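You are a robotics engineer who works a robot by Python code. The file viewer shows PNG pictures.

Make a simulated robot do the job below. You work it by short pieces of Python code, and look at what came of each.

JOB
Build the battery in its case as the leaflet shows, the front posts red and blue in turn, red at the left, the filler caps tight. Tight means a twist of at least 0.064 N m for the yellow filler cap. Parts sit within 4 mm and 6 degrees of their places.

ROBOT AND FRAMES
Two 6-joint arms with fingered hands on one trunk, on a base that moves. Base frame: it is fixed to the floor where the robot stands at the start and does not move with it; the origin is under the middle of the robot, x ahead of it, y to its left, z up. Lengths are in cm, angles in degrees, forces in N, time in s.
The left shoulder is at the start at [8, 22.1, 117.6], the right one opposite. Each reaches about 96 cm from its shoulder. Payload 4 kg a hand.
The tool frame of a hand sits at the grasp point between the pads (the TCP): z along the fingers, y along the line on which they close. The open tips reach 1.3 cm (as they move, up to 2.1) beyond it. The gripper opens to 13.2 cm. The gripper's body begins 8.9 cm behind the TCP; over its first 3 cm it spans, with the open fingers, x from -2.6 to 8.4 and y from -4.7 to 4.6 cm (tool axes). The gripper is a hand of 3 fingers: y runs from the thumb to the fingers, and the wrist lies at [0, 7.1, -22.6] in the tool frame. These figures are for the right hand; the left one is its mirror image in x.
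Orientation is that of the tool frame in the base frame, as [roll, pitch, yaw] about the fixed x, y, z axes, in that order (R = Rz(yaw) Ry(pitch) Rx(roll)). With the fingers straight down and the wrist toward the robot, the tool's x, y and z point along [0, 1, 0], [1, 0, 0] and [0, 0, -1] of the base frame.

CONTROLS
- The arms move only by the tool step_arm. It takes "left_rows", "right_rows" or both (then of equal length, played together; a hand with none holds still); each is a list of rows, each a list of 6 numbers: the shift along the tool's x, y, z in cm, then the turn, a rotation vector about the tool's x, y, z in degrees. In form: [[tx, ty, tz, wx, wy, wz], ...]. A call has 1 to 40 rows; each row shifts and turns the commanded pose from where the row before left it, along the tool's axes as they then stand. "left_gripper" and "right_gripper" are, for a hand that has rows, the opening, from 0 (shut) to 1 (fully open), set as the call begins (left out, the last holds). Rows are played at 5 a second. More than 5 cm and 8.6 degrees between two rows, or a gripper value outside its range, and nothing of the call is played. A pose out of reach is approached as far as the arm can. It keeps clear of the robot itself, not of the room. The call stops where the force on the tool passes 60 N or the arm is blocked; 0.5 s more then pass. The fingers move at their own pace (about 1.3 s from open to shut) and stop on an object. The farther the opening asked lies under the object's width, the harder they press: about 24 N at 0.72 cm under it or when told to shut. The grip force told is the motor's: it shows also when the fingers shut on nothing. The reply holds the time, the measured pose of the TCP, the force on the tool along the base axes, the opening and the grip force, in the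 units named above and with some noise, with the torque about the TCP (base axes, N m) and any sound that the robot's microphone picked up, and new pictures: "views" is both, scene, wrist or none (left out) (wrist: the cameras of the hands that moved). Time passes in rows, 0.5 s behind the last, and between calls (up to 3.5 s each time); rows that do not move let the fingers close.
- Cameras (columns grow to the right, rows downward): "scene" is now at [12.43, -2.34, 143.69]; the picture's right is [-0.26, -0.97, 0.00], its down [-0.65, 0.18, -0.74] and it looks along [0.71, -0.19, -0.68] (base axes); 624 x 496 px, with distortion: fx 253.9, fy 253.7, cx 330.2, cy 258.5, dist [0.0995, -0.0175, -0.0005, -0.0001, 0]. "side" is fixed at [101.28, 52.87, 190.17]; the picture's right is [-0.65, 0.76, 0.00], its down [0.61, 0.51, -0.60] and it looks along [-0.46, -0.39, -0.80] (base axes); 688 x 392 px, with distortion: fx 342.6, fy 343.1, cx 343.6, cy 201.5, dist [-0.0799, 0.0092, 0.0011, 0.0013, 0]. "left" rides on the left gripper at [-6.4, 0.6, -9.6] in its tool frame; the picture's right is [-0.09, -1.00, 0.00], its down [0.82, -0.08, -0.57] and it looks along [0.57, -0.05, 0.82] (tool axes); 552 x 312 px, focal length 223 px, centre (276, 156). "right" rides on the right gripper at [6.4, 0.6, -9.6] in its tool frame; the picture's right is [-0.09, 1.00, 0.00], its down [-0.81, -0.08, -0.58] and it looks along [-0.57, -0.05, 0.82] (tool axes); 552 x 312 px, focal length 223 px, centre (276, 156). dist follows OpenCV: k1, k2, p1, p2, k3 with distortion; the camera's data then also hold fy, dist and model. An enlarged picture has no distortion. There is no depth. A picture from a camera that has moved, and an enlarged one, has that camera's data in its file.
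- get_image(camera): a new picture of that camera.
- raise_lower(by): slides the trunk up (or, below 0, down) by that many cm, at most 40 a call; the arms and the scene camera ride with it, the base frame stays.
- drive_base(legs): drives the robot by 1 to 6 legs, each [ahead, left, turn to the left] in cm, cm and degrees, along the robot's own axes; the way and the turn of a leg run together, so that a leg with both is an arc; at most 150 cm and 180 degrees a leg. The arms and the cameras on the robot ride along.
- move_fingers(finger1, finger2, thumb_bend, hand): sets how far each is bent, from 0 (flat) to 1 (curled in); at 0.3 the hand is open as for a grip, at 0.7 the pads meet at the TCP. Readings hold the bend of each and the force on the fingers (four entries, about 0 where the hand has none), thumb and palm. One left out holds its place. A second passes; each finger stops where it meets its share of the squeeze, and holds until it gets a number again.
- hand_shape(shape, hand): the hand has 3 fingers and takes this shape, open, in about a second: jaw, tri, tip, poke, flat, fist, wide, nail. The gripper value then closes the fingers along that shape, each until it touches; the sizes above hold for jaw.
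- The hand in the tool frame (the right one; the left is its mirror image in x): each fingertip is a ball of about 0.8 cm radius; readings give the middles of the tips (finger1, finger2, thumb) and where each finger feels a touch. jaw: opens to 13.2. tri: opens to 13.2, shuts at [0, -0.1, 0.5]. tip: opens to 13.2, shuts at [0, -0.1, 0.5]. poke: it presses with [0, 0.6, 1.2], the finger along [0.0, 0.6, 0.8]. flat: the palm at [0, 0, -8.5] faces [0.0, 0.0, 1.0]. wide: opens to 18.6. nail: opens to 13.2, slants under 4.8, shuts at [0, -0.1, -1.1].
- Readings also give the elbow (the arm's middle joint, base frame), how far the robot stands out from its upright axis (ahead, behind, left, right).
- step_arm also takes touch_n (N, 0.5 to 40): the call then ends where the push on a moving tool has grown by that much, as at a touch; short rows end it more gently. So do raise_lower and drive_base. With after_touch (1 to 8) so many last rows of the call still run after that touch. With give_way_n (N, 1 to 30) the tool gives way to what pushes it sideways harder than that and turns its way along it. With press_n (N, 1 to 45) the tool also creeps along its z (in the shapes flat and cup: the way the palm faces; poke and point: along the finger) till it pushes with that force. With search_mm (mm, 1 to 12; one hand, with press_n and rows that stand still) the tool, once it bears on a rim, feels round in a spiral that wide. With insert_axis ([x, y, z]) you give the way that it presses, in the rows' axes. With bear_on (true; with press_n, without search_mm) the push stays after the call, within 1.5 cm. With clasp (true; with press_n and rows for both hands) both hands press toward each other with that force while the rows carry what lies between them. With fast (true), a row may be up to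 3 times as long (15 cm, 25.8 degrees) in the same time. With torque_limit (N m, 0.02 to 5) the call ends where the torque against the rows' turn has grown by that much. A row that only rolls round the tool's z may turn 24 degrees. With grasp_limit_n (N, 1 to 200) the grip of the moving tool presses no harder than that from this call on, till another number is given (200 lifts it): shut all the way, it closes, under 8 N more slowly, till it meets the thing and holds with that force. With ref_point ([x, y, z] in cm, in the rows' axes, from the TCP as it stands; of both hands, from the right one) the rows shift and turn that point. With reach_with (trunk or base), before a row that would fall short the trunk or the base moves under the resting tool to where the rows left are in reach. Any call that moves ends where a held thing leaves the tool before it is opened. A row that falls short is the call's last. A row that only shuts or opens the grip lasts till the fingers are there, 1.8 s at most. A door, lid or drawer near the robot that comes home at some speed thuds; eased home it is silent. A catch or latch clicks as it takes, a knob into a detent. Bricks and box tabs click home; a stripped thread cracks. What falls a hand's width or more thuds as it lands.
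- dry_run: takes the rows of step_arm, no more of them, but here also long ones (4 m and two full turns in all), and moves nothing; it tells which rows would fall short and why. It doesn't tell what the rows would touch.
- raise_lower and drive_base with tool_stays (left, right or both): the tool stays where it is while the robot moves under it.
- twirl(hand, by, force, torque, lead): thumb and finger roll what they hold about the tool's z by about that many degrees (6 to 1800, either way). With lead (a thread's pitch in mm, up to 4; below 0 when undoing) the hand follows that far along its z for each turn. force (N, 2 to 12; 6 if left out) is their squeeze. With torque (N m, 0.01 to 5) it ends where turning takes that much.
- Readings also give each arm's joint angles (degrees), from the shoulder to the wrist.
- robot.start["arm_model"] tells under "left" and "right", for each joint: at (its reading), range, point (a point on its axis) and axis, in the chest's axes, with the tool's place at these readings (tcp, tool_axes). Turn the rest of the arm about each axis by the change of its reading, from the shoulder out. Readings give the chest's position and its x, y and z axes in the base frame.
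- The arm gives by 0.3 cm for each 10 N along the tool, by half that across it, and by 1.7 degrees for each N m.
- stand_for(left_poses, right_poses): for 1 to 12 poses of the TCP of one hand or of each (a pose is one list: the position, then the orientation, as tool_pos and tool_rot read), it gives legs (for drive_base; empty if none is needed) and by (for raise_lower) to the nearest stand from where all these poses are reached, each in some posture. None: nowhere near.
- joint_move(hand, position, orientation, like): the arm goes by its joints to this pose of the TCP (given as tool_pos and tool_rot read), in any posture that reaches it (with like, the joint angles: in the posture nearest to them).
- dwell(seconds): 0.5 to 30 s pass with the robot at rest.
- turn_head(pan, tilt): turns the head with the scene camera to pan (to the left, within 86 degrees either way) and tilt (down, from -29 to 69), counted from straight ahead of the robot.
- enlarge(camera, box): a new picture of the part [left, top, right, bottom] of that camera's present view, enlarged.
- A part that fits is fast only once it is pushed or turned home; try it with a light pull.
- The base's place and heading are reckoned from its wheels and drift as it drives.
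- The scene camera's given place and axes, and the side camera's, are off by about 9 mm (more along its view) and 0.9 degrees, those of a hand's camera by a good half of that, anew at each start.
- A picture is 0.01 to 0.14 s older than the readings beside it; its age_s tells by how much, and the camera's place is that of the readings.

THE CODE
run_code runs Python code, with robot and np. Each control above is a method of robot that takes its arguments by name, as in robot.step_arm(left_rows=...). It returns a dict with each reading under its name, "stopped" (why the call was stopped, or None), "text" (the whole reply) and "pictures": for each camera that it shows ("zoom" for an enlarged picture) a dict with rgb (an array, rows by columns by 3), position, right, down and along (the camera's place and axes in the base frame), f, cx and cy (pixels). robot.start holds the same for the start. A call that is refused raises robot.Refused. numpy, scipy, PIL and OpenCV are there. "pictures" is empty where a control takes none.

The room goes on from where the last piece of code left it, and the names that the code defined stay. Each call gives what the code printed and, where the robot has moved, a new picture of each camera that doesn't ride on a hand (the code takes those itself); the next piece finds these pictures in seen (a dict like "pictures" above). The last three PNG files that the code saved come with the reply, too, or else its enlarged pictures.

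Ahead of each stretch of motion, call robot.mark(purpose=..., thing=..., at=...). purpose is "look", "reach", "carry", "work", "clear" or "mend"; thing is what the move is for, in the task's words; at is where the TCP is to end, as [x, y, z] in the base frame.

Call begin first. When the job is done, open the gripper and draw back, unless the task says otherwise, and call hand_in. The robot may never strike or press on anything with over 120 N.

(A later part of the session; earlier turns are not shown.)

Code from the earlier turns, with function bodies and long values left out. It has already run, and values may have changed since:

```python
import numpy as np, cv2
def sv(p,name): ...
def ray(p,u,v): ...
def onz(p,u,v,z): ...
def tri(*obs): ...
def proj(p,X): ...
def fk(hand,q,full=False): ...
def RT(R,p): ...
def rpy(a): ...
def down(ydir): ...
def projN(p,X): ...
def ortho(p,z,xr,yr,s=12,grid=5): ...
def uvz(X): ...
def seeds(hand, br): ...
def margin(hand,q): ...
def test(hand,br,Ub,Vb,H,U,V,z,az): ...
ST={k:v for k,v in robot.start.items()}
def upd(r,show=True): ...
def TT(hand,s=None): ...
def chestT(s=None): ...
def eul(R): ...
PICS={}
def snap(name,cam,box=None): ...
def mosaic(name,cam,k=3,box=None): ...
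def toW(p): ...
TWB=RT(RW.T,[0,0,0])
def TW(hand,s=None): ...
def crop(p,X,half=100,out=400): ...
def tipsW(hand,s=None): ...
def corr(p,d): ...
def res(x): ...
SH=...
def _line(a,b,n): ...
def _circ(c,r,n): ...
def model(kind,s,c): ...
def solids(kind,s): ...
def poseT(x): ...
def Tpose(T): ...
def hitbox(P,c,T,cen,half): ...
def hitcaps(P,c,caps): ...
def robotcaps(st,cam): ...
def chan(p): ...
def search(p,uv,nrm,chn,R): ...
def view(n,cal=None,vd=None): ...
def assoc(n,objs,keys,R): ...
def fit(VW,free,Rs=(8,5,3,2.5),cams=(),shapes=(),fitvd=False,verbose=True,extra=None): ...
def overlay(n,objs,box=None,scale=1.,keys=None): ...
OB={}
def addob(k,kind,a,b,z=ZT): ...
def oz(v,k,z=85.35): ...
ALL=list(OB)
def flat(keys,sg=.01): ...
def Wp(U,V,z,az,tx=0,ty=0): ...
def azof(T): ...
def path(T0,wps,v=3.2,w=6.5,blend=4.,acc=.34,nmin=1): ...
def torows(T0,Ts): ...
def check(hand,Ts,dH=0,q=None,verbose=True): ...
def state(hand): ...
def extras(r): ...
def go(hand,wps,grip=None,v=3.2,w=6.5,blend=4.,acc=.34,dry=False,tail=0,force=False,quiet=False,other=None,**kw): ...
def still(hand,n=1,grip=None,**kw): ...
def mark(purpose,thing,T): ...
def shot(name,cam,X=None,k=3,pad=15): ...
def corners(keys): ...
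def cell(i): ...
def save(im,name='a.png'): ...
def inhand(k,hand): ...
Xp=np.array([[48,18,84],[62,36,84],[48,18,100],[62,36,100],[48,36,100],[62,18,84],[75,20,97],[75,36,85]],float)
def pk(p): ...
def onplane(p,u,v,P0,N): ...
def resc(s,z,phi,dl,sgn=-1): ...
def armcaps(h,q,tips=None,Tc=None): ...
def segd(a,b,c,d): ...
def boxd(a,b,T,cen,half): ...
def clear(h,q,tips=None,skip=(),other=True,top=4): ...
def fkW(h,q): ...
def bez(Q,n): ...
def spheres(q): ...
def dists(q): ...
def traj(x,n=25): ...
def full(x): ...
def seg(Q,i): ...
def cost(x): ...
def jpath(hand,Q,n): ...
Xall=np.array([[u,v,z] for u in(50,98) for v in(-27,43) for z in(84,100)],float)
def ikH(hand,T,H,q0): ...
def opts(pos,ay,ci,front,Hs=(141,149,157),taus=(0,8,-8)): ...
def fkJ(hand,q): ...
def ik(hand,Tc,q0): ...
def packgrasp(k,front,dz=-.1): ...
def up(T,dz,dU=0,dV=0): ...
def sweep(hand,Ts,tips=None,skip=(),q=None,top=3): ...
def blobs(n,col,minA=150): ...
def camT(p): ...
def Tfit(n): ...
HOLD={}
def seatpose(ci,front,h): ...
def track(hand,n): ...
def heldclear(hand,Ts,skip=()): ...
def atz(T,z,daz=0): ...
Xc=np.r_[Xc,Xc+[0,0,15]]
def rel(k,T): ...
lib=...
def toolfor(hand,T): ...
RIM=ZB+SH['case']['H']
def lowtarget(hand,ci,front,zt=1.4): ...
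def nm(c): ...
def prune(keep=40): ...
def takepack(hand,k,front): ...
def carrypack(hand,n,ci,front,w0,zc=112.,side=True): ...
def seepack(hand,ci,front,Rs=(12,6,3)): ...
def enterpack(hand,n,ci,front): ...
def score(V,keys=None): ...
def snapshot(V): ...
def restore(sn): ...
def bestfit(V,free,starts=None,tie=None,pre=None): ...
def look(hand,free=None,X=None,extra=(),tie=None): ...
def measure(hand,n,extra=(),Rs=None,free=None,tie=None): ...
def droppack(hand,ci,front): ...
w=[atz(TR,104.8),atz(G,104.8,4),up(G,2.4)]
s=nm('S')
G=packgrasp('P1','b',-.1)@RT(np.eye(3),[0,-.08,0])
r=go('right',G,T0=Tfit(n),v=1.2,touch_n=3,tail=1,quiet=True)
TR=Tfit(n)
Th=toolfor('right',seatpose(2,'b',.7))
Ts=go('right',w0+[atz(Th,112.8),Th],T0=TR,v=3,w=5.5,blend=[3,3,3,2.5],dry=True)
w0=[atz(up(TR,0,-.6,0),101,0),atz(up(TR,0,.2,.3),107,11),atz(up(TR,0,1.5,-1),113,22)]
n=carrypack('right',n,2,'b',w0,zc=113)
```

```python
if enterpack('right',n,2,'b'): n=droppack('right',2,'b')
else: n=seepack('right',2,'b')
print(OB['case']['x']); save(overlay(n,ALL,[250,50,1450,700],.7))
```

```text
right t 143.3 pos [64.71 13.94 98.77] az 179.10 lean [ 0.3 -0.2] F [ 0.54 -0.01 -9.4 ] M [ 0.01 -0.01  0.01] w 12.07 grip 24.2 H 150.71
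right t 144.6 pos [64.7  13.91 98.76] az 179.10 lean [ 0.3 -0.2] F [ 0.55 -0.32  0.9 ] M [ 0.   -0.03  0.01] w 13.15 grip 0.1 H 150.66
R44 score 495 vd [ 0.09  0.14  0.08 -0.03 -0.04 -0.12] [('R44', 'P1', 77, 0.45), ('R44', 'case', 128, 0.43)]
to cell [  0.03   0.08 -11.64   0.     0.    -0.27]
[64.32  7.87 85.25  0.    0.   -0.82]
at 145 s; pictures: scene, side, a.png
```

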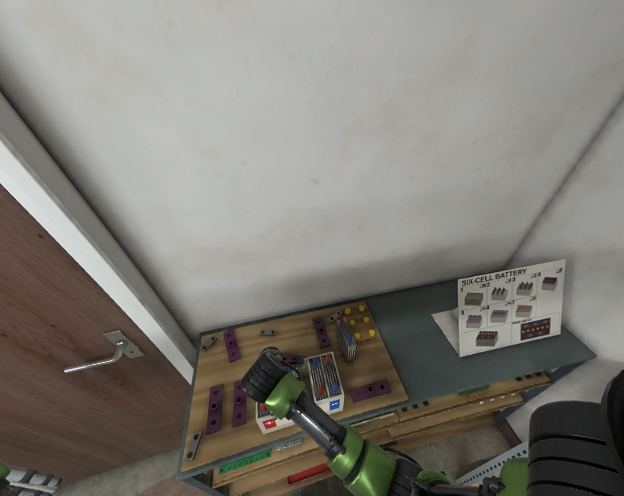

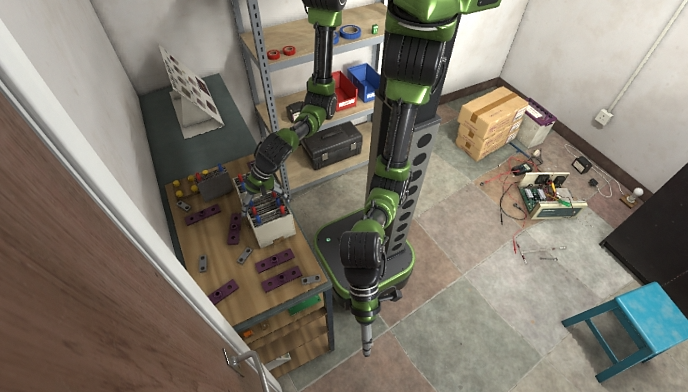

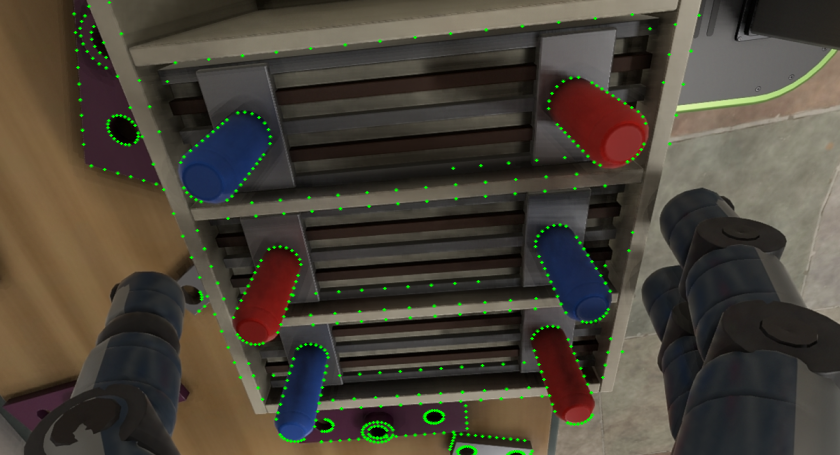

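```python
def both(A,B):
    "least clearance between the arms when both paths are played together"
    Ci=np.linalg.inv(TWB@chestT()); q={h:np.array(ST[h+'_joint angles']) for h in('left','right')}; best=(99,)
    for i in range(max(len(A),len(B))):
        q['left']=ik('left',Ci@A[min(i,len(A)-1)],q['left'])[0]; q['right']=ik('right',Ci@B[min(i,len(B)-1)],q['right'])[0]
        C1_,C2_=armcaps('left',q['left']),armcaps('right',q['right'])
        for k,(a,b,r) in C1_.items():
            for k2,(c,d,r2) in C2_.items(): best=min(best,(round(segd(a,b,c,d)-r-r2,1),k,k2,i))
    print('  arms',best); return q
TR=Tfit(n); wr=[atz(TR,105.5),Wp(61,-10,106,150),Wp(58,-34,106,125)]
G=packgrasp('P5','b',-.1); wl=[Wp(70,25,106,212),atz(G,105),up(G,2.2)]
A=path(TW('left'),wl,4,6.5,[8,3]); B=path(TR,wr,4,6.5,[3,8]); check('left',A); check('right',B); qq=both(A,B)
STs=dict(ST); ST['right_joint angles']=qq['right']; sweep('left',A,top=4); ST.update(STs)
```

```text
check left n 23 err 0.00@18 margin 14.3 elbow z 113 step 10 end [ -45.   40.   50.  -32.  -64. -125.]
  check right n 16 err 0.00@9 margin 13.3 elbow z 113 step 7 end [  29.   -6.  129.  -17.  -86. -158.]
  arms (np.float64(12.8), 'wrist', 'wrist', 20)
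  clear [(0.9, 'f1', 'P5', 22), (3.3, 'f0', 'P6', 17), (3.5, 'f0', 'P4', 16), (4.2, 'f1', 'P3', 13)]
at 145 s; pictures: none, as the robot has not moved
```

```python
def go2(A,B,TA,TB,gl=None,gr=None,tail=1,**kw):
    ra,rb=torows(TA,A),torows(TB,B); n_=max(len(ra),len(rb))+tail; a=dict(left_rows=ra+[[0.]*6]*(n_-len(ra)),right_rows=rb+[[0.]*6]*(n_-len(rb)))
    if gl is not None: a['left_gripper']=float(gl)
    if gr is not None: a['right_gripper']=float(gr)
    r=upd(robot.step_arm(**a,**kw)); extras(r); state('left'); state('right'); return r
mark('reach','plate pack',G); go2(A,B,TW('left'),TR,gl=1.)
n=takepack('left','P5','b'); save(overlay(n,ALL,[250,100,1450,700],.7))
```

```text
left t 150.6 pos [ 77.73 -10.89  97.82] az 183.80 lean [-0.01  0.2 ] F [0.12 0.26 0.7 ] M [-0.01 -0.05 -0.01] w 13.09 grip 0.2 H 150.66
right t 150.6 pos [ 58.13 -33.99 105.88] az 125.00 lean [-0.25 -0.17] F [ 0.27  0.42 -0.1 ] M [ 0.01 -0.01  0.03] w 13.16 grip 0.0 H 150.66
L45 score 392 vd [-0.07  0.07  0.04 -0.05 -0.02 -0.08] [('L45', 'P5', 108, 0.26)]
off [-0.19 -0.03 -2.14 -0.06 -0.15 -0.23]
left t 152.1 pos [ 77.75 -11.14  95.72] az 183.80 lean [-0.01  0.2 ] F [ 0.68 -0.38 -0.4 ] M [-0.03 -0.01  0.01] w 13.09 grip 0.0 H 150.66
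left t 153.3 pos [ 77.78 -11.1   95.93] az 183.80 lean [0.09 0.21] F [2.69 0.82 0.9 ] M [-0.01 -0.01  0.  ] w 12.03 grip 24.1 H 150.66
[[-1.17, 6.67, 0.62], [1.21, 6.69, 0.57], [-0.01, -6.76, 0.51]] [11.6, 12.2, 0.0, 0.0, 26.5, 0.0] [[-1.17, 6.22, 0.22], [1.27, 6.22, 0.27], [-0.01, -6.0, -0.43]]
L46 score 335 vd [-0.01 -0.02  0.14 -0.02 -0.01 -0.05] [('L46', 'P5', 90, 0.23)]
in hand [ -0.09   0.12  10.54 179.87   0.02 -89.78]
at 153 s; pictures: scene, side, a.png
```

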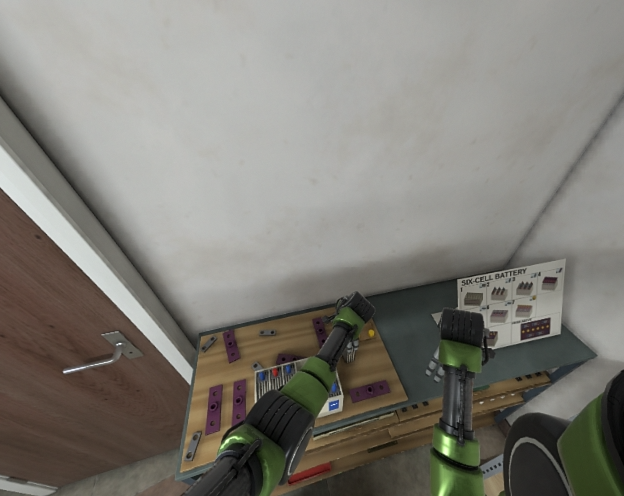

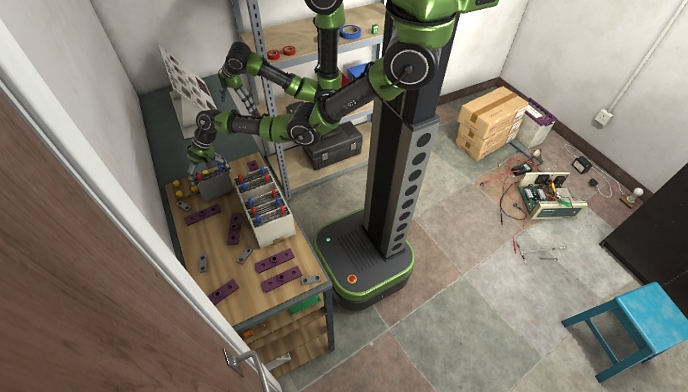

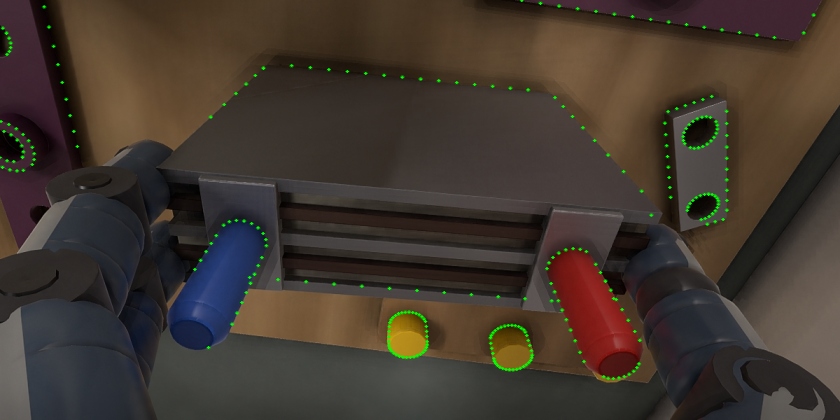

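```python
TL=Tfit(n)
n=carrypack('left',n,4,'b',[atz(TL,104),atz(up(TL,0,-1.5,1.2),113.2,-1)],zc=113.2)
save(overlay(n,ALL,[250,50,1450,700],.7))
```

```text
check left n 16 err 0.00@2 margin 16.5 elbow z 114 step 8 end [ -39.    9.  117.  -23.  -92. -150.]
  held [(0.7, 'case', 15), (1.6, 'P4', 14), (1.8, 'P3', 14), (2.4, 'P6', 9)]
  clear [(5.0, 'f0', 'case', 0), (5.6, 'f0', 'P6', 0), (7.1, 'f1', 'P4', 15)]
left t 157.2 pos [ 64.63   5.87 108.5 ] az 179.10 lean [ 0. -0.] F [ 1.25  0.37 -9.5 ] M [ 0.01 -0.02  0.  ] w 12.02 grip 24.2 H 150.66
[12.2, 12.7, 0.1, 0.1, 24.5, 0.0]
L47 score 1048 vd [-0.07  0.16  0.03 -0.02  0.09 -0.06] [('L47', 'P5', 96, 0.39), ('L47', 'case', 82, 0.5), ('S48', 'P5', 56, 0.23), ('S48', 'case', 164, 0.3)]
slip [-0.05 -0.   -0.12  0.02  0.14  0.02]
case [64.35  7.89 85.25  0.    0.   -0.91] to cell [-0.01  0.03  0.42 -0.14  0.01 -0.16]
at 157 s; pictures: scene, side, a.png
```

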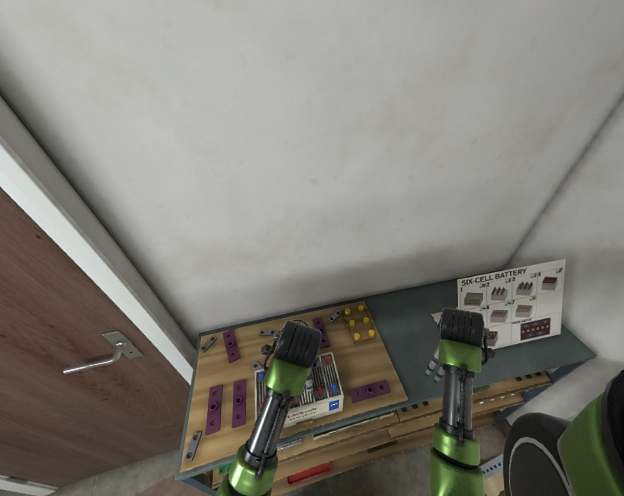

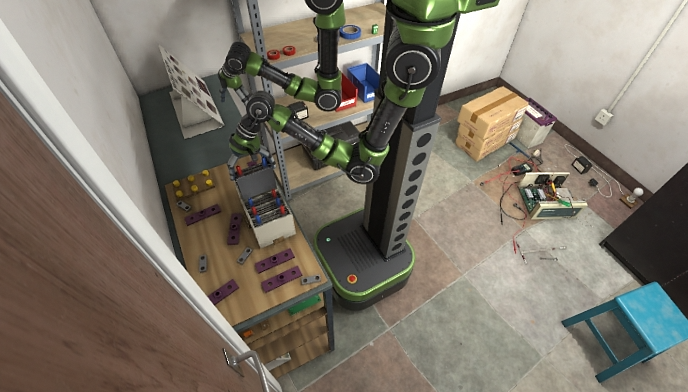

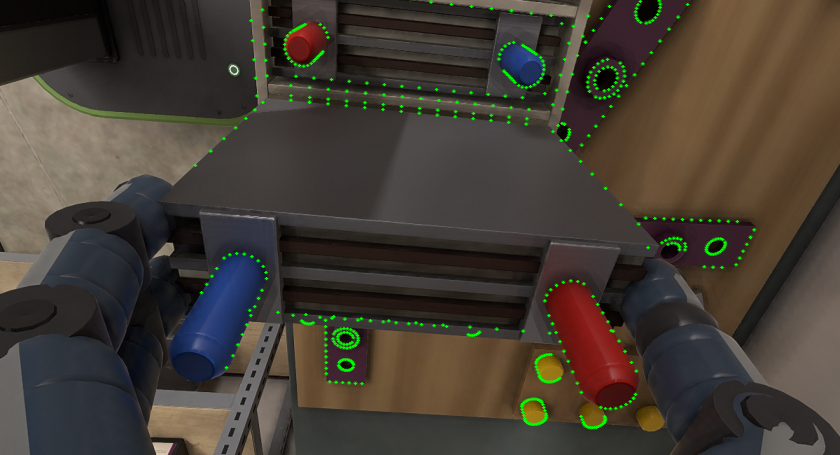

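```python
def enterpack(hand,n,ci,front):
    h=min(.45,rel(HOLD[hand][0],seatpose(ci,front,0))[2]-.05)
    r=go(hand,[toolfor(hand,seatpose(ci,front,h)),lowtarget(hand,ci,front,1.42)],T0=Tfit(n),v=.48,w=1,blend=.1,touch_n=4,quiet=True); return not r['stopped']
if enterpack('left',n,4,'b'): n=droppack('left',4,'b')
else: n=seepack('left',4,'b')
s=nm('S'); c=nm('C'); shot(s,'side',Xall,6,2); shot(c,'scene',Xall,5,4)
PK={1:'P2',2:'P1',3:'P3',4:'P5',5:'P4',6:'P6'}
fr={k:[0,1,5] for k in PK.values()}; fr['case']=[0,1,5]
sd,stat=fit({m:ALL for m in(n,s,c)},fr,Rs=(5,4,3),fitvd=True); print(OB['case']['x'])
for ci,k in PK.items(): print(ci,k,rel(k,seatpose(ci,'r' if ci%2 else 'b',0)))
save(overlay(n,ALL,[250,50,1450,700],.7))
```

```text
left t 162.2 pos [64.57  6.02 98.79] az 179.20 lean [ 0. -0.] F [ 0.54 -0.01 -9.  ] M [-0.02 -0.01  0.03] w 12.02 grip 24.3 H 150.66
left t 163.3 pos [64.54  6.01 98.76] az 179.10 lean [ 0.1 -0.1] F [ 0.04 -0.09  1.2 ] M [-0.03 -0.01 -0.01] w 13.19 grip 0.0 H 150.83
L49 score 531 vd [-0.03  0.08  0.08 -0.02 -0.   -0.04] [('L49', 'P5', 78, 0.39), ('L49', 'case', 170, 0.35)]
to cell [ -0.09   0.02 -11.64   0.     0.    -0.03]
L49 pts 645 med px 0.23; S50 pts 1587 med px 0.20; C51 pts 1379 med px 0.21; 
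[64.36  7.88 85.25  0.    0.   -0.95]
1 P2 [  0.08   0.06 -11.64   0.     0.     0.1 ]
2 P1 [  0.03   0.04 -11.64   0.     0.    -0.19]
3 P3 [  0.05  -0.08 -11.63   0.     0.     0.01]
4 P5 [ -0.09   0.02 -11.64   0.     0.    -0.04]
5 P4 [  0.09  -0.08 -11.63   0.     0.    -0.07]
6 P6 [ -0.07  -0.08 -11.64   0.     0.     0.03]
at 163 s; pictures: scene, side, a.png
```

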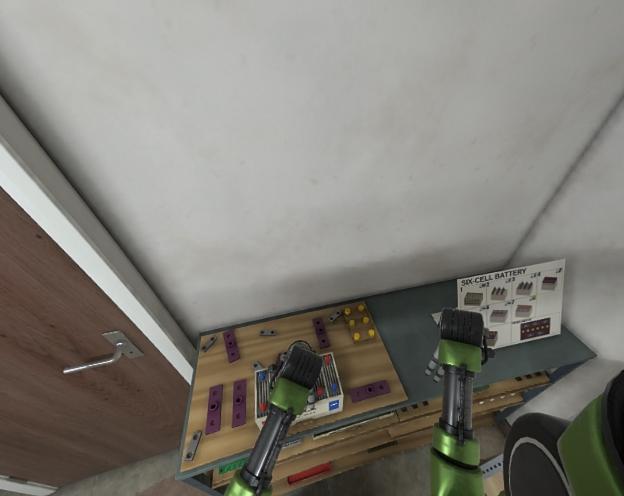

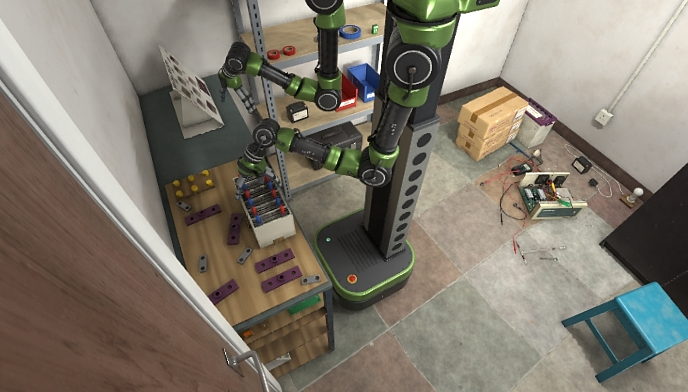

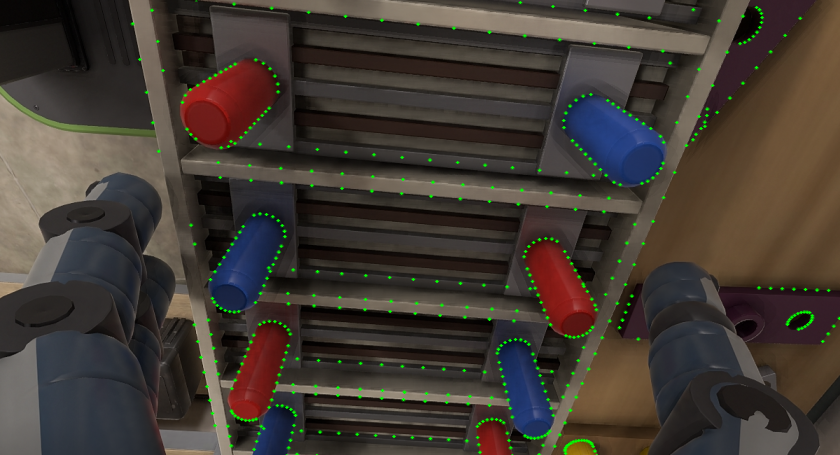

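```python
def injaw(n,u,v,xp):
    p=view(n); Th=Tfit(n); return (np.linalg.inv(Th)@np.r_[onplane(p,u,v,Th[:3,3]+xp*Th[:3,0],Th[:3,0]),1])[:3]
print('L5',PICS['L5']['st']['left_fingertips'],injaw('L5',495,358,-2.15),injaw('L5',325,492,-2.25))
print('L3',PICS['L3']['st']['left_fingertips'],injaw('L3',372,361,-2.15),injaw('L3',265,502,-2.25))
print('R4',PICS['R4']['st']['right_fingertips'],injaw('R4',665/.6,229/.6,2.15),injaw('R4',772/.6,301/.6,2.25),injaw('R4',290/.6,362/.6,1.05))
for k in ALL:
    if k[0] in 'CLK': print(k,OB[k]['x'][[0,1,2,5]],end=' | ')
r=robot.enlarge(camera='right',box=[60,60,500,312]); sv(r['pictures']['zoom'],'a.png')
```

```text
L5 [[-1.23, 4.12, 0.49], [1.14, 4.03, 0.57], [0.02, -4.25, 0.41]] [-2.15  5.3  -1.63] [-2.25  5.6  -5.06]
L3 [[-1.14, 6.52, 0.48], [1.18, 6.53, 0.51], [-0.01, -6.72, 0.37]] [-2.15  6.82 -2.02] [-2.25  6.04 -5.28]
R4 [[1.21, 2.8, 0.53], [-1.19, 2.78, 0.45], [-0.06, -1.68, 0.28]] [ 2.15  7.95 -2.09] [ 2.25  7.83 -4.96] [ 1.05 -0.95 -4.47]
C1 [68.63 27.02 85.26 -0.47] | C2 [69.03 34.43 85.26  0.48] | C3 [89.47 30.3  85.26 12.74] | C4 [76.82  7.96 85.25 66.11] | C5 [85.84 -3.8  85.26  2.01] | C6 [ 60.57 -14.73  85.26  89.68] | L1 [ 60.63  39.23  85.25 -14.75] | L2 [77.19 20.52 85.25 34.64] | L4 [ 91.47 -11.31  85.26 -59.37] | L5 [ 92.4   38.34  85.25 -41.33] | L3 [  91.02   16.72   85.26 -104.64] | K1 [ 79.51 -22.81  86.38   0.  ] | K2 [ 85.5  -22.84  86.38   0.  ] | K3 [ 91.51 -22.88  86.38   0.  ] | K4 [ 79.53 -16.82  86.38   0.  ] | K5 [ 85.54 -16.85  86.38   0.  ] | K6 [ 91.54 -16.89  86.38   0.  ] |
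at 163 s; pictures: a.png
```

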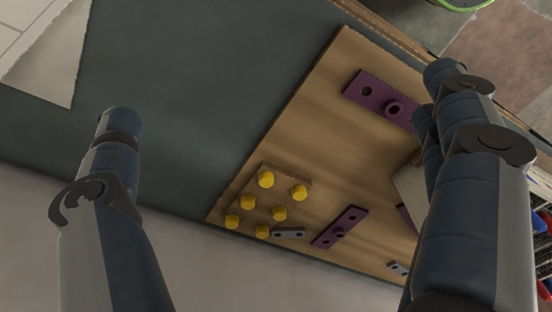

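```python
def fingerpts(tip,sg):
    "spheres along a finger whose tip ball is at tip (tool frame)"
    ty=sg*tip[1]; a1=np.radians(np.interp(ty,[0,1.9,4.12,6.52,7.5],[63,48,29,7,-2])); a2=np.radians(np.interp(ty,[0,1.9,4.12,6.52,7.5],[34,21,5,-13,-21]))
    t=np.array(tip,float); j1=t+2.5*np.array([0,sg*np.sin(a1),-np.cos(a1)]); j2=j1+3.4*np.array([0,sg*np.sin(a2),-np.cos(a2)])
    P=np.r_[t+(j1-t)*np.linspace(0,1,7)[:,None],j1+(j2-j1)*np.linspace(.15,1,6)[:,None]]; return P,np.r_[np.linspace(.82,1.0,7),np.linspace(1.0,1.15,6)]
def cyld(P,R,c,r,top):
    d=np.linalg.norm(P[:,:2]-c,axis=1)-r; h=P[:,2]-top
    return (np.where((d>0)&(h>0),np.hypot(d,h),np.maximum(d,h))-R).min()
def coverclear(beta,gap=0,zb=1.58):
    "seat frame: x along the cover, z=0 at the rim; returns clearances of (fingers, thumb) to own posts, other posts, other necks"
    T=Wp(0,0,zb+.5,beta); out=[]
    for tips in ([([1.2,1.5+gap,.5],1),([-1.2,1.5+gap,.5],1)],[([0,-1.93-gap,.45],-1)]):
        P=[];R=[]
        for t,sg in tips: p,r=fingerpts(t,sg); P.append(p);R.append(r)
        P=np.concatenate(P)@T[:3,:3].T+T[:3,3]; R=np.concatenate(R)
        out.append([min(cyld(P,R,np.array([sx*4.2,0]),.55,2.85) for sx in(1,-1)),min(cyld(P,R,np.array([sx*4.2,sy*4]),.55,2.85) for sx in(1,-1) for sy in(1,-1)),min(cyld(P,R,np.array([0,sy*4]),1.13,1.75) for sy in(1,-1))])
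    return np.array(out).round(2).tolist()
for b in(0,20,30,40,45,50,55,60,70,80,90): print(b,coverclear(b),coverclear(b,.35))
```

```text
0 [[-0.08, 1.37, 1.23], [-0.72, 2.5, 2.49]] [[-0.16, 1.32, 1.41], [-0.74, 2.5, 2.65]]
20 [[-0.7, 0.64, 0.61], [0.01, 1.28, 1.85]] [[-0.85, 0.45, 0.65], [-0.03, 1.17, 1.92]]
30 [[-0.53, 0.63, 0.29], [0.6, 0.81, 1.5]] [[-0.57, 0.43, 0.29], [0.6, 0.65, 1.53]]
40 [[-0.02, 0.9, -0.02], [1.2, 0.56, 1.1]] [[-0.0, 0.73, -0.06], [1.22, 0.36, 1.09]]
45 [[0.26, 1.0, -0.15], [1.49, 0.54, 0.89]] [[0.28, 0.83, -0.22], [1.52, 0.34, 0.87]]
50 [[0.53, 0.8, -0.25], [1.76, 0.6, 0.68]] [[0.56, 0.62, -0.35], [1.79, 0.41, 0.64]]
55 [[0.78, 0.67, -0.32], [2.01, 0.74, 0.47]] [[0.81, 0.47, -0.43], [2.04, 0.56, 0.41]]
60 [[1.01, 0.6, -0.34], [2.23, 0.93, 0.28]] [[1.04, 0.4, -0.47], [2.27, 0.78, 0.19]]
70 [[1.37, 0.7, -0.28], [2.61, 1.44, -0.05]] [[1.41, 0.52, -0.46], [2.67, 1.34, -0.19]]
80 [[1.67, 1.02, -0.17], [2.94, 2.04, -0.27]] [[1.77, 0.92, -0.31], [3.05, 2.0, -0.41]]
90 [[1.98, 1.52, 0.1], [3.25, 2.68, -0.33]] [[2.15, 1.49, -0.03], [3.41, 2.69, -0.51]]
at 163 s; pictures: none, as the robot has not moved
```

```python
_arm0=armcaps
def armcaps(h,q,tips=None,Tc=None):
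    C=_arm0(h,q,tips,Tc); Tc=TWB@chestT() if Tc is None else Tc; T=Tc@fk(h,q); f=lambda v:T[:3,:3]@np.array(v,float)+T[:3,3]; sx=1 if h=='right' else -1
    for i,t in enumerate(tips if tips is not None else ST[h+'_fingertips']):
        sg=-1 if i==2 else 1; P,R=fingerpts(t,sg); C['f%d'%i]=(f(P[0]),f(P[5]),.88); C['m%d'%i]=(f(P[6]),f(P[-1]),1.15); C['g%d'%i]=(f(P[-1]),f([t[0],sg*3.4,-9.8]),1.2)
    C['cam']=(f([sx*6.7,.6,-10.4]),f([sx*7.1,.6,-11.2]),2.0); return C
ZN=SH['cover']['H']+.86+.5   # TCP above the cover's underside
def covergrasp(k,az,dz=0):
    x=OB[k]['x']; T=Wp(x[0],x[1],x[2]+ZN+dz,az); T[:3,3]+=.2*T[:3,1]; return T
def coverseat(ci,h=0,flip=False):
    x=OB[PK[ci]]['x']; yaw=x[5] if abs(x[5])<90 else (x[5]+360)%360-180
    return poseT([x[0],x[1],RIM+h,0,0,yaw+(180 if flip else 0)])
tipsN=[[1.2,2.3,.5],[-1.2,2.3,.5],[0,-2.4,.4]]
plan=[('left','B+','C1',229.5,1),('left','B+','C2',230.5,2),('left','B+','C3',242.7,3),('left','B+','C6',140.7,4),('right','B-','C4',296.1,5),('right','B-','C5',232,6)]
for hand,br,k,az,ci in plan:
    s=''
    for H in(144,146.5,148,150.7):
        r=[]
        for T in(covergrasp(k,az),covergrasp(k,az,8),up(Wp(*cell(ci)[:2,3],RIM+ZN,229),0),Wp(*cell(ci)[:2,3],RIM+ZN+5,229)):
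            q,e=ikH(hand,T,H,seeds(hand,br)); r.append('%d'%min(margin(hand,q),q[3]-10) if e<.05 else 'x%.1f'%e)
        s+='  %g:'%H+','.join(r)
    q,e=ikH(hand,covergrasp(k,az),150.7,seeds(hand,br)); print(k,s,clear(hand,q,tipsN,skip=(k,),other=False,top=5)[1:])
```

```text
C1   144:32,21,8,1  146.5:35,24,11,5  148:37,26,13,6  150.7:41,30,16,10 [(0.9, 'g0', 'case'), (0.9, 'f1', 'table'), (0.9, 'm0', 'case'), (1.0, 'f2', 'table')]
C2   144:37,26,5,0  146.5:41,29,8,2  148:43,31,10,4  150.7:46,35,14,7 [(0.9, 'f1', 'table'), (1.0, 'f2', 'table'), (1.6, 'm0', 'C1'), (1.9, 'f0', 'C1')]
C3   144:34,31,3,x0.8  146.5:26,34,6,1  148:19,36,8,2  150.7:x0.8,37,11,5 [(2.2, 'f0', 'table'), (2.3, 'f2', 'table'), (3.6, 'm1', 'table'), (3.7, 'm0', 'table')]
C6   144:10,7,2,x1.4  146.5:11,8,5,x0.1  148:12,8,7,1  150.7:13,9,10,4 [(0.8, 'f1', 'table'), (0.9, 'f2', 'table'), (2.3, 'm0', 'table'), (2.3, 'm1', 'table')]
C4   144:17,7,18,15  146.5:20,10,19,16  148:22,11,20,17  150.7:27,15,22,19 [(0.8, 'f0', 'table'), (0.9, 'f2', 'table'), (1.7, 'body', 'case'), (1.7, 'body', 'case')]
C5   144:45,37,22,16  146.5:48,40,24,19  148:46,42,26,20  150.7:39,44,28,23 [(0.8, 'f1', 'table'), (0.9, 'f2', 'table'), (2.3, 'm0', 'table'), (2.3, 'm1', 'table')]
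at 163 s; pictures: none, as the robot has not moved
```

```python
def gval(w): return w/13.2
G=covergrasp('C1',229.5); TL=Tfit(n); mark('reach','cell cover',G)
w=[atz(TL,105),atz(up(G,0,0,1),106,-3)]
Ts=go('left',w,T0=TL,blend=3,dry=True); sweep('left',Ts)
go('left',w,T0=TL,blend=3)
upd(robot.raise_lower(by=-3.2))
Ts=go('left',[up(G,1.8)],dry=True); sweep('left',Ts,tipsN,skip=('C1',))
go('left',[up(G,1.8)],grip=gval(3.3),v=2.6,tail=1); print(ST['left_fingertips'])
n=look('left',{'C1':[0,1,5]}); print(Tpose(np.linalg.inv(covergrasp('C1',229.5))@Tfit(n)))
save(overlay(n,ALL,[250,50,1450,800],.8))
```

```text
check left n 11 err 0.00@2 margin 18.4 elbow z 114 step 5 end [ -12.    5.  117.  -33.  -97. -133.]
  clear [(1.0, 'f0', 'case', 0), (1.5, 'f0', 'P5', 0), (2.5, 'f1', 'P4', 1)]
  check left n 11 err 0.00@2 margin 18.4 elbow z 114 step 5 end [ -12.    5.  117.  -33.  -97. -133.]
left t 166.8 pos [ 68.62  27.85 106.36] az 226.50 lean [0.07 0.07] F [-0.8  -0.42 -0.1 ] M [ 0.01  0.05 -0.02] w 13.19 grip 0.0 H 150.64
  check left n 7 err 0.00@4 margin 19.1 elbow z 110 step 4 end [ -14.    0.   99.  -35.  -80. -117.]
  clear [(0.9, 'g0', 'case', 6), (1.6, 'g0', 'P2', 5)]
  check left n 8 err 0.00@5 margin 19.0 elbow z 110 step 3 end [ -14.    0.   99.  -35.  -80. -117.]
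left t 170.1 pos [68.28 27.15 89.14] az 229.40 lean [-0.16  0.27] F [-0.55  0.86 -0.3 ] M [-0.01  0.01 -0.01] w 2.92 grip 0.0 H 147.51
[[-1.18, 2.11, 0.48], [1.1, 2.22, 0.52], [-0.02, -2.0, 0.35]]
L52 score 334 vd [-0.02 -0.05 -0.08 -0.07  0.03 -0.02] [('L52', 'C1', 74, 0.43)]
[-0.28 -0.05 -1.76  0.1  -0.29 -0.04]
at 170 s; pictures: scene, side, a.png
```

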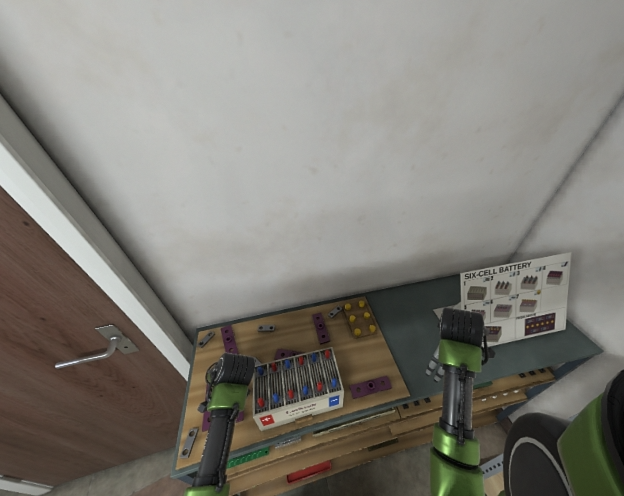

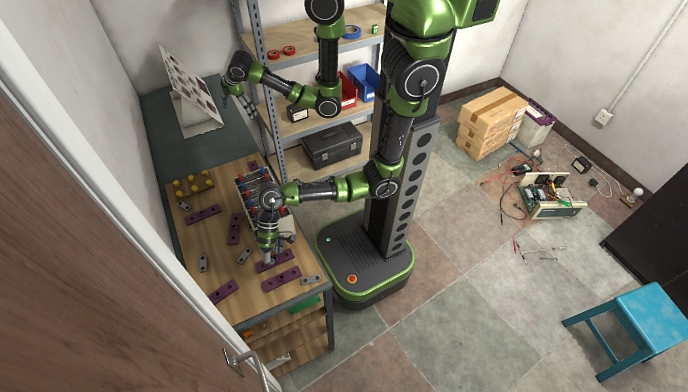

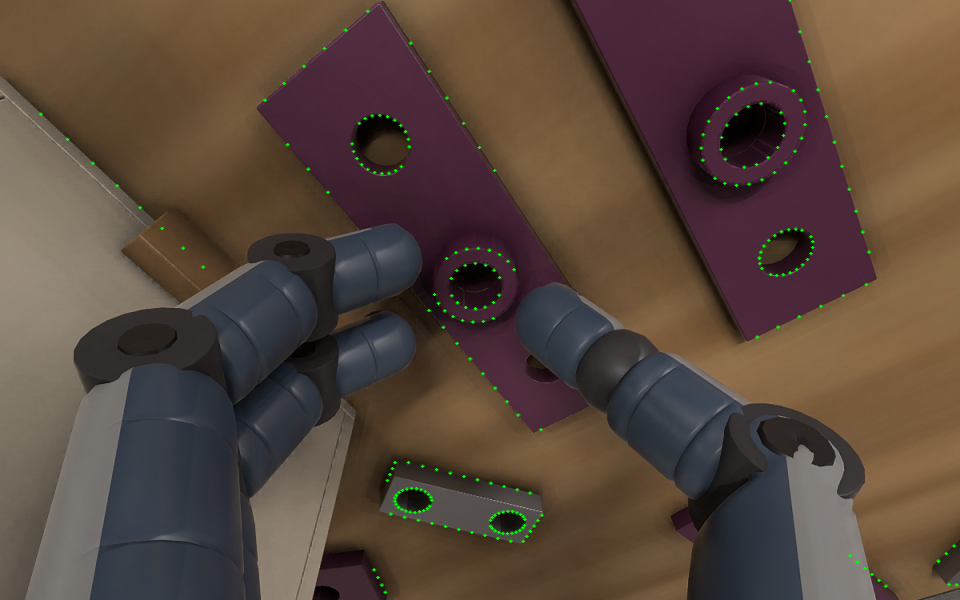

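```python
G=covergrasp('C1',229.5,-.2)
go('left',[up(G,1.5),G],T0=Tfit(n),grip=gval(4.1),v=.45,blend=.2,touch_n=2.5,grasp_limit_n=8,quiet=True,tail=1); print(ST['left_fingertips'],ST['left_finger forces'])
n=look('left',{'C1':[0,1,5]}); print(Tpose(np.linalg.inv(covergrasp('C1',229.5))@Tfit(n)))
save(overlay(n,ALL,[450,200,1150,600],1))
```

```text
STOPPED: stopped in row 8 (left hand): the force on the tool changed by as much as was asked; the commanded pose now lies on the row's line, as far along as the tool got
left t 172.3 pos [68.62 26.75 87.2 ] az 229.40 lean [-0.23  0.2 ] F [-0.15 -0.17 -0.7 ] M [-0.01 -0.   -0.02] w 4.12 grip 0.1 H 147.50
[[-1.23, 2.88, 0.47], [1.22, 2.86, 0.51], [0.0, -3.01, 0.41]] [0.0, 0.0, 0.0, 0.1, 0.1, 0.1]
L53 score 289 vd [-0.06 -0.    0.02 -0.04  0.02 -0.09] [('L53', 'C1', 89, 0.27)]
[ 0.14  0.07  0.11  0.05 -0.26 -0.02]
at 172 s; pictures: scene, side, a.png
```

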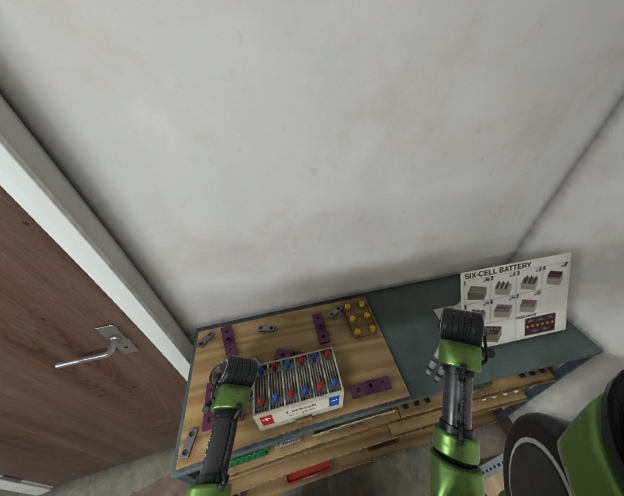

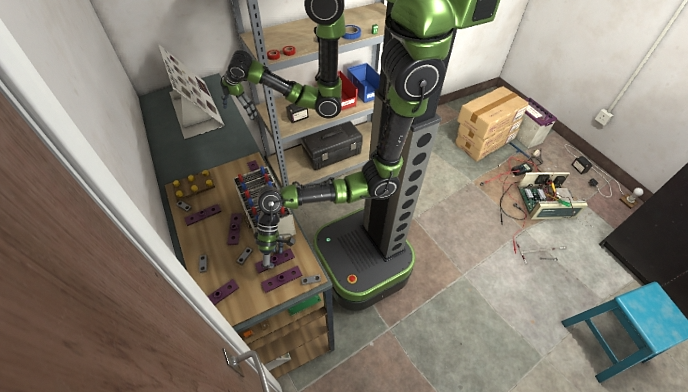

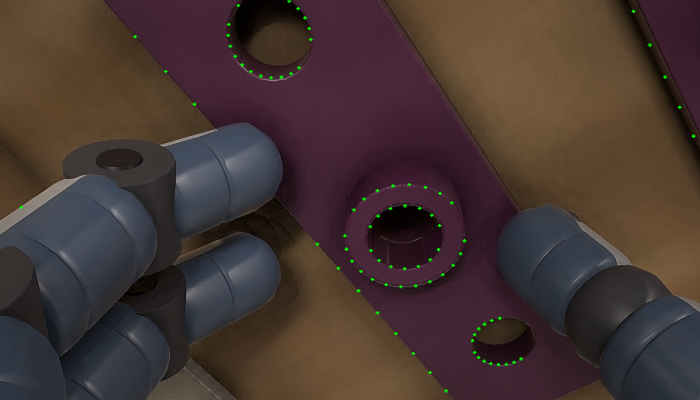

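```python
still('left',1,grip=0.,grasp_limit_n=8); print(ST['left_fingertips'],ST['left_finger forces'],ST.get('left_touch'))
n=look('left',{'C1':[0,1,2,3,4,5]}); HOLD['left']=('C1',np.linalg.inv(Tfit(n))@poseT(OB['C1']['x'])); print(OB['C1']['x'],Tpose(HOLD['left'][1]))
save(overlay(n,ALL,[450,100,1250,650],1))
```

```text
left t 174.0 pos [68.62 26.76 87.19] az 229.40 lean [-0.16  0.27] F [-0.14 -0.48  0.6 ] M [ 0.02 -0.   -0.05] w 1.6 grip 8.2 H 147.50
[[-1.18, 1.41, 0.51], [1.16, 1.46, 0.56], [0.03, -1.66, 0.29]] [3.1, 3.5, 0.0, 0.0, 6.3, 0.0] [[-0.75, 0.94, 0.46], [0.74, 1.01, 0.5], [0.13, -1.01, 0.34]]
L54 score 234 vd [-0.07  0.01  0.01 -0.01  0.03 -0.1 ] [('L54', 'C1', 46, 0.54)]
[68.39 26.66 85.24 -0.94  0.45 -2.53] [ -0.05   0.15   2.01 178.83  -0.26 -37.92]
at 174 s; pictures: scene, side, a.png
```

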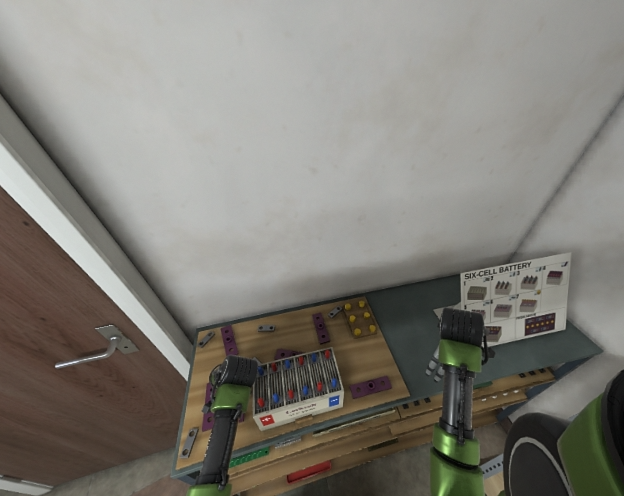

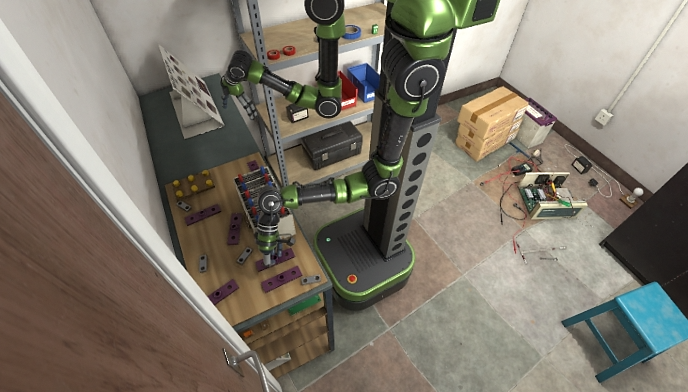

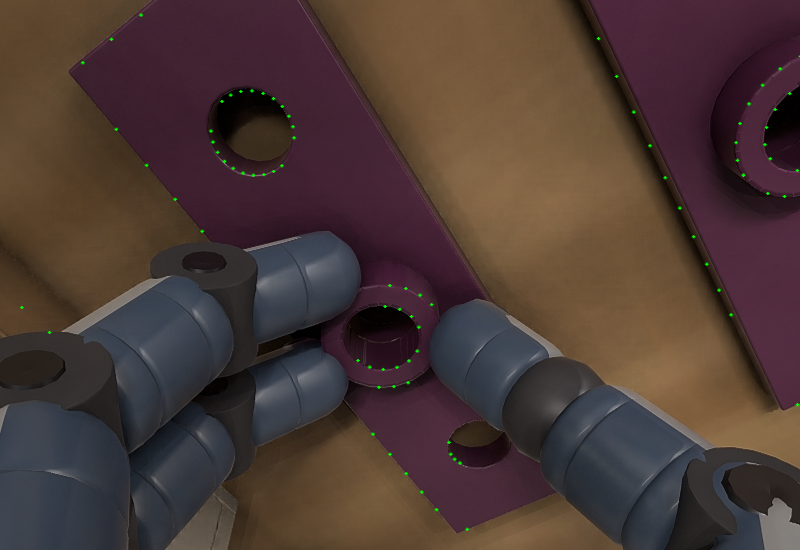

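```python
lib=lib.replace("if mode=='contour': ok=((f1>.12)&(f2<-.02))|((f2>.12)&(f1<-.02))","if mode=='contour': ok=((f1>.12)&(f2<0))|((f2>0)&(f1<-.12))|((f2>.12)&(f1<0))")
old=lib[lib.index("            base=np.array([bx,sg*3.4,-9.5])"):lib.index("        if cam!=h:")]
lib=lib.replace(old,"            P_,R_=fingerpts(t,sg); caps+=[(f(P_[0]),f(P_[4]),1.0),(f(P_[6]),f(P_[-1]),1.4),(f(P_[-1]),f([bx,sg*3.4,-9.5]),1.6)]\n")
lib=lib.replace("caps+=[(P[1],P[3],6.5),(P[3],P[5],5.),(P[5],P[6],5.5),(P[6],f([0,0,-11]),4.5),(f([7 if h=='right' else -7,.6,-11]),f([0,0,-13]),2.5)]","caps+=[(P[1],P[3],6.5),(P[3],P[5],4.5),(P[5],P[6],5.5),(P[6],f([0,0,-12.5]),4.3),(f([7 if h=='right' else -7,.6,-11]),f([0,0,-13]),2.2)]")
exec(lib); open('fitlib.py','w').write(lib)
def seatfor(hand,seatfn,azwant):
    "the seat pose (of two turned by 180 degrees) that gives the hand about this azimuth"
    c=[(abs((azof(toolfor(hand,seatfn(fl)))-azwant+180)%360-180),fl) for fl in(False,True)]; return min(c)[1]
def seeheld(hand,free=None,side=True,Xs=None):
    n=nm(hand[0].upper()); shot(n,hand); ex=()
    if side: s=nm('S'); shot(s,'side',Xc if Xs is None else Xs,6,4); ex=(s,)
    measure(hand,n,ex,free=free); prune(); return n
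def carrycover(hand,n,ci,w0,az=230,zc=None):
    k=HOLD[hand][0]; fl=seatfor(hand,lambda f:coverseat(ci,0,f),az); Th=toolfor(hand,coverseat(ci,3.4,fl)); zc=zc or Th[2,3]+1.3
    T0=Tfit(n); w=w0(T0,zc)+[atz(Th,zc),Th]; bl=[3]*(len(w)-2)+[1.2]
    Ts=go(hand,w,T0=T0,v=3,w=5.5,blend=bl,dry=True); heldclear(hand,Ts); sweep(hand,Ts,skip=(k,))
    mark('carry','cell cover',Th); go(hand,w,T0=T0,v=3,w=5.5,blend=bl,tail=1,acc=.3,quiet=True); print(ST[hand+'_finger forces'])
    n=seeheld(hand); print('to seat',rel(k,coverseat(ci,0,fl))); return n,fl
n,fl=carrycover('left',n,1,lambda T,zc:[atz(up(T,0,0,.5),95),atz(T,zc+.5)])
save(overlay(n,ALL,[350,50,1350,750],.9))
```

```text
check left n 11 err 0.00@5 margin 6.1 elbow z 110 step 5 end [ -30.    5.  116.  -43. -108. -119.]
  held [(0.5, 'P2', 10), (1.5, 'P1', 10), (3.4, 'case', 10), (3.5, 'L2', 0)]
  clear [(1.1, 'g1', 'case', 0), (1.6, 'f1', 'table', 0), (1.7, 'g1', 'P2', 0)]
left t 176.9 pos [ 64.4   18.04 102.58] az 231.09 lean [0.3  1.17] F [ 0.59 -0.42 -0.4 ] M [-0.02  0.05  0.01] w 1.59 grip 8.1 H 147.43
[3.5, 3.4, 0.0, 0.0, 6.3, 0.1]
L55 score 1299 vd [-0.03  0.02 -0.02 -0.01  0.08 -0.01] [('L55', 'C1', 100, 0.48), ('S56', 'C1', 90, 0.36)]
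slip [-0.03  0.03  0.08  2.11 -0.72 -2.22]
to seat [-0.09  0.08  3.39  2.11 -0.84 -2.25]
at 177 s; pictures: scene, side, a.png
```

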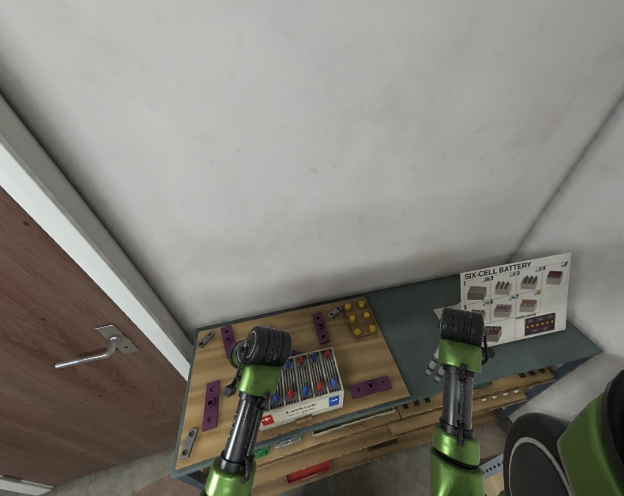

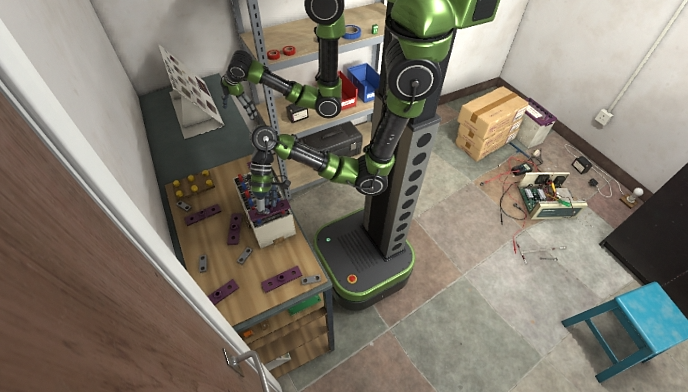

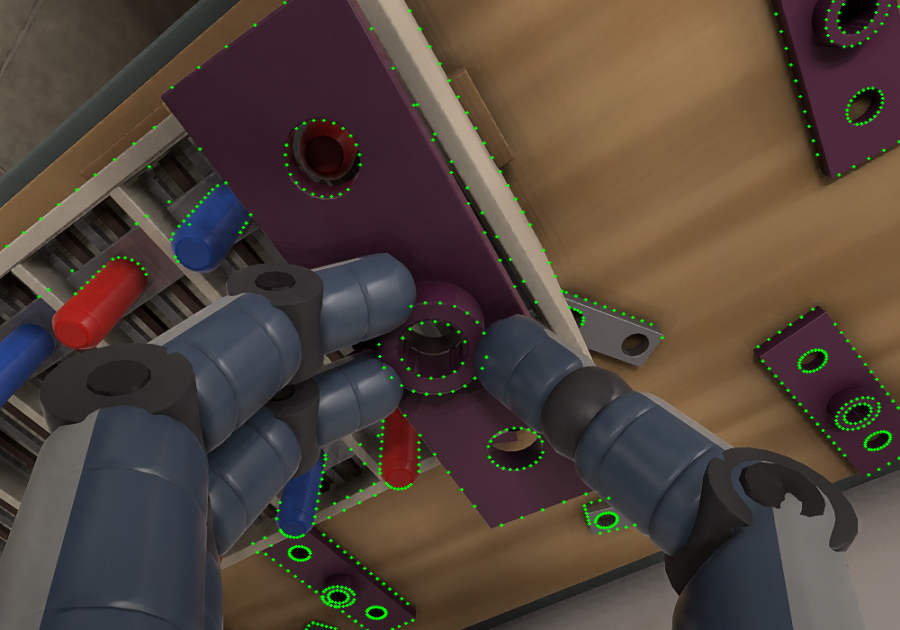

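```python
def lowercover(hand,n,ci,fl,hend=-.2):
    k=HOLD[hand][0]; h=rel(k,coverseat(ci,0,fl))[2]
    r=go(hand,[toolfor(hand,coverseat(ci,min(h-.05,3.25),fl)),toolfor(hand,coverseat(ci,hend,fl))],T0=Tfit(n),v=.45,w=1.5,blend=.1,touch_n=3,quiet=True,tail=1)
    n=seeheld(hand); print('to seat',rel(k,coverseat(ci,0,fl)),ST[hand+'_finger forces']); return n
n=lowercover('left',n,1,fl)
save(overlay(n,ALL,[350,50,1350,750],.9))
```

```text
STOPPED: stopped in row 13 (left hand): the force on the tool changed by as much as was asked; the commanded pose now lies on the row's line, as far along as the tool got
left t 180.1 pos [64.76 17.84 99.4 ] az 233.40 lean [-0.66 -0.88] F [ 0.55  1.92 -0.6 ] M [-0.01 -0.01 -0.03] w 1.55 grip 8.1 H 147.42
L57 score 1226 vd [-0.15  0.02  0.03 -0.02  0.09 -0.08] [('L57', 'C1', 54, 0.21), ('S58', 'C1', 68, 0.49)]
slip [ 0.01  0.01 -0.02 -0.66 -0.   -0.25]
to seat [ 0.09 -0.12  0.1  -0.57  0.12 -0.15] [3.3, 3.4, 0.1, 0.0, 7.3, 0.0]
at 180 s; pictures: scene, side, a.png
```

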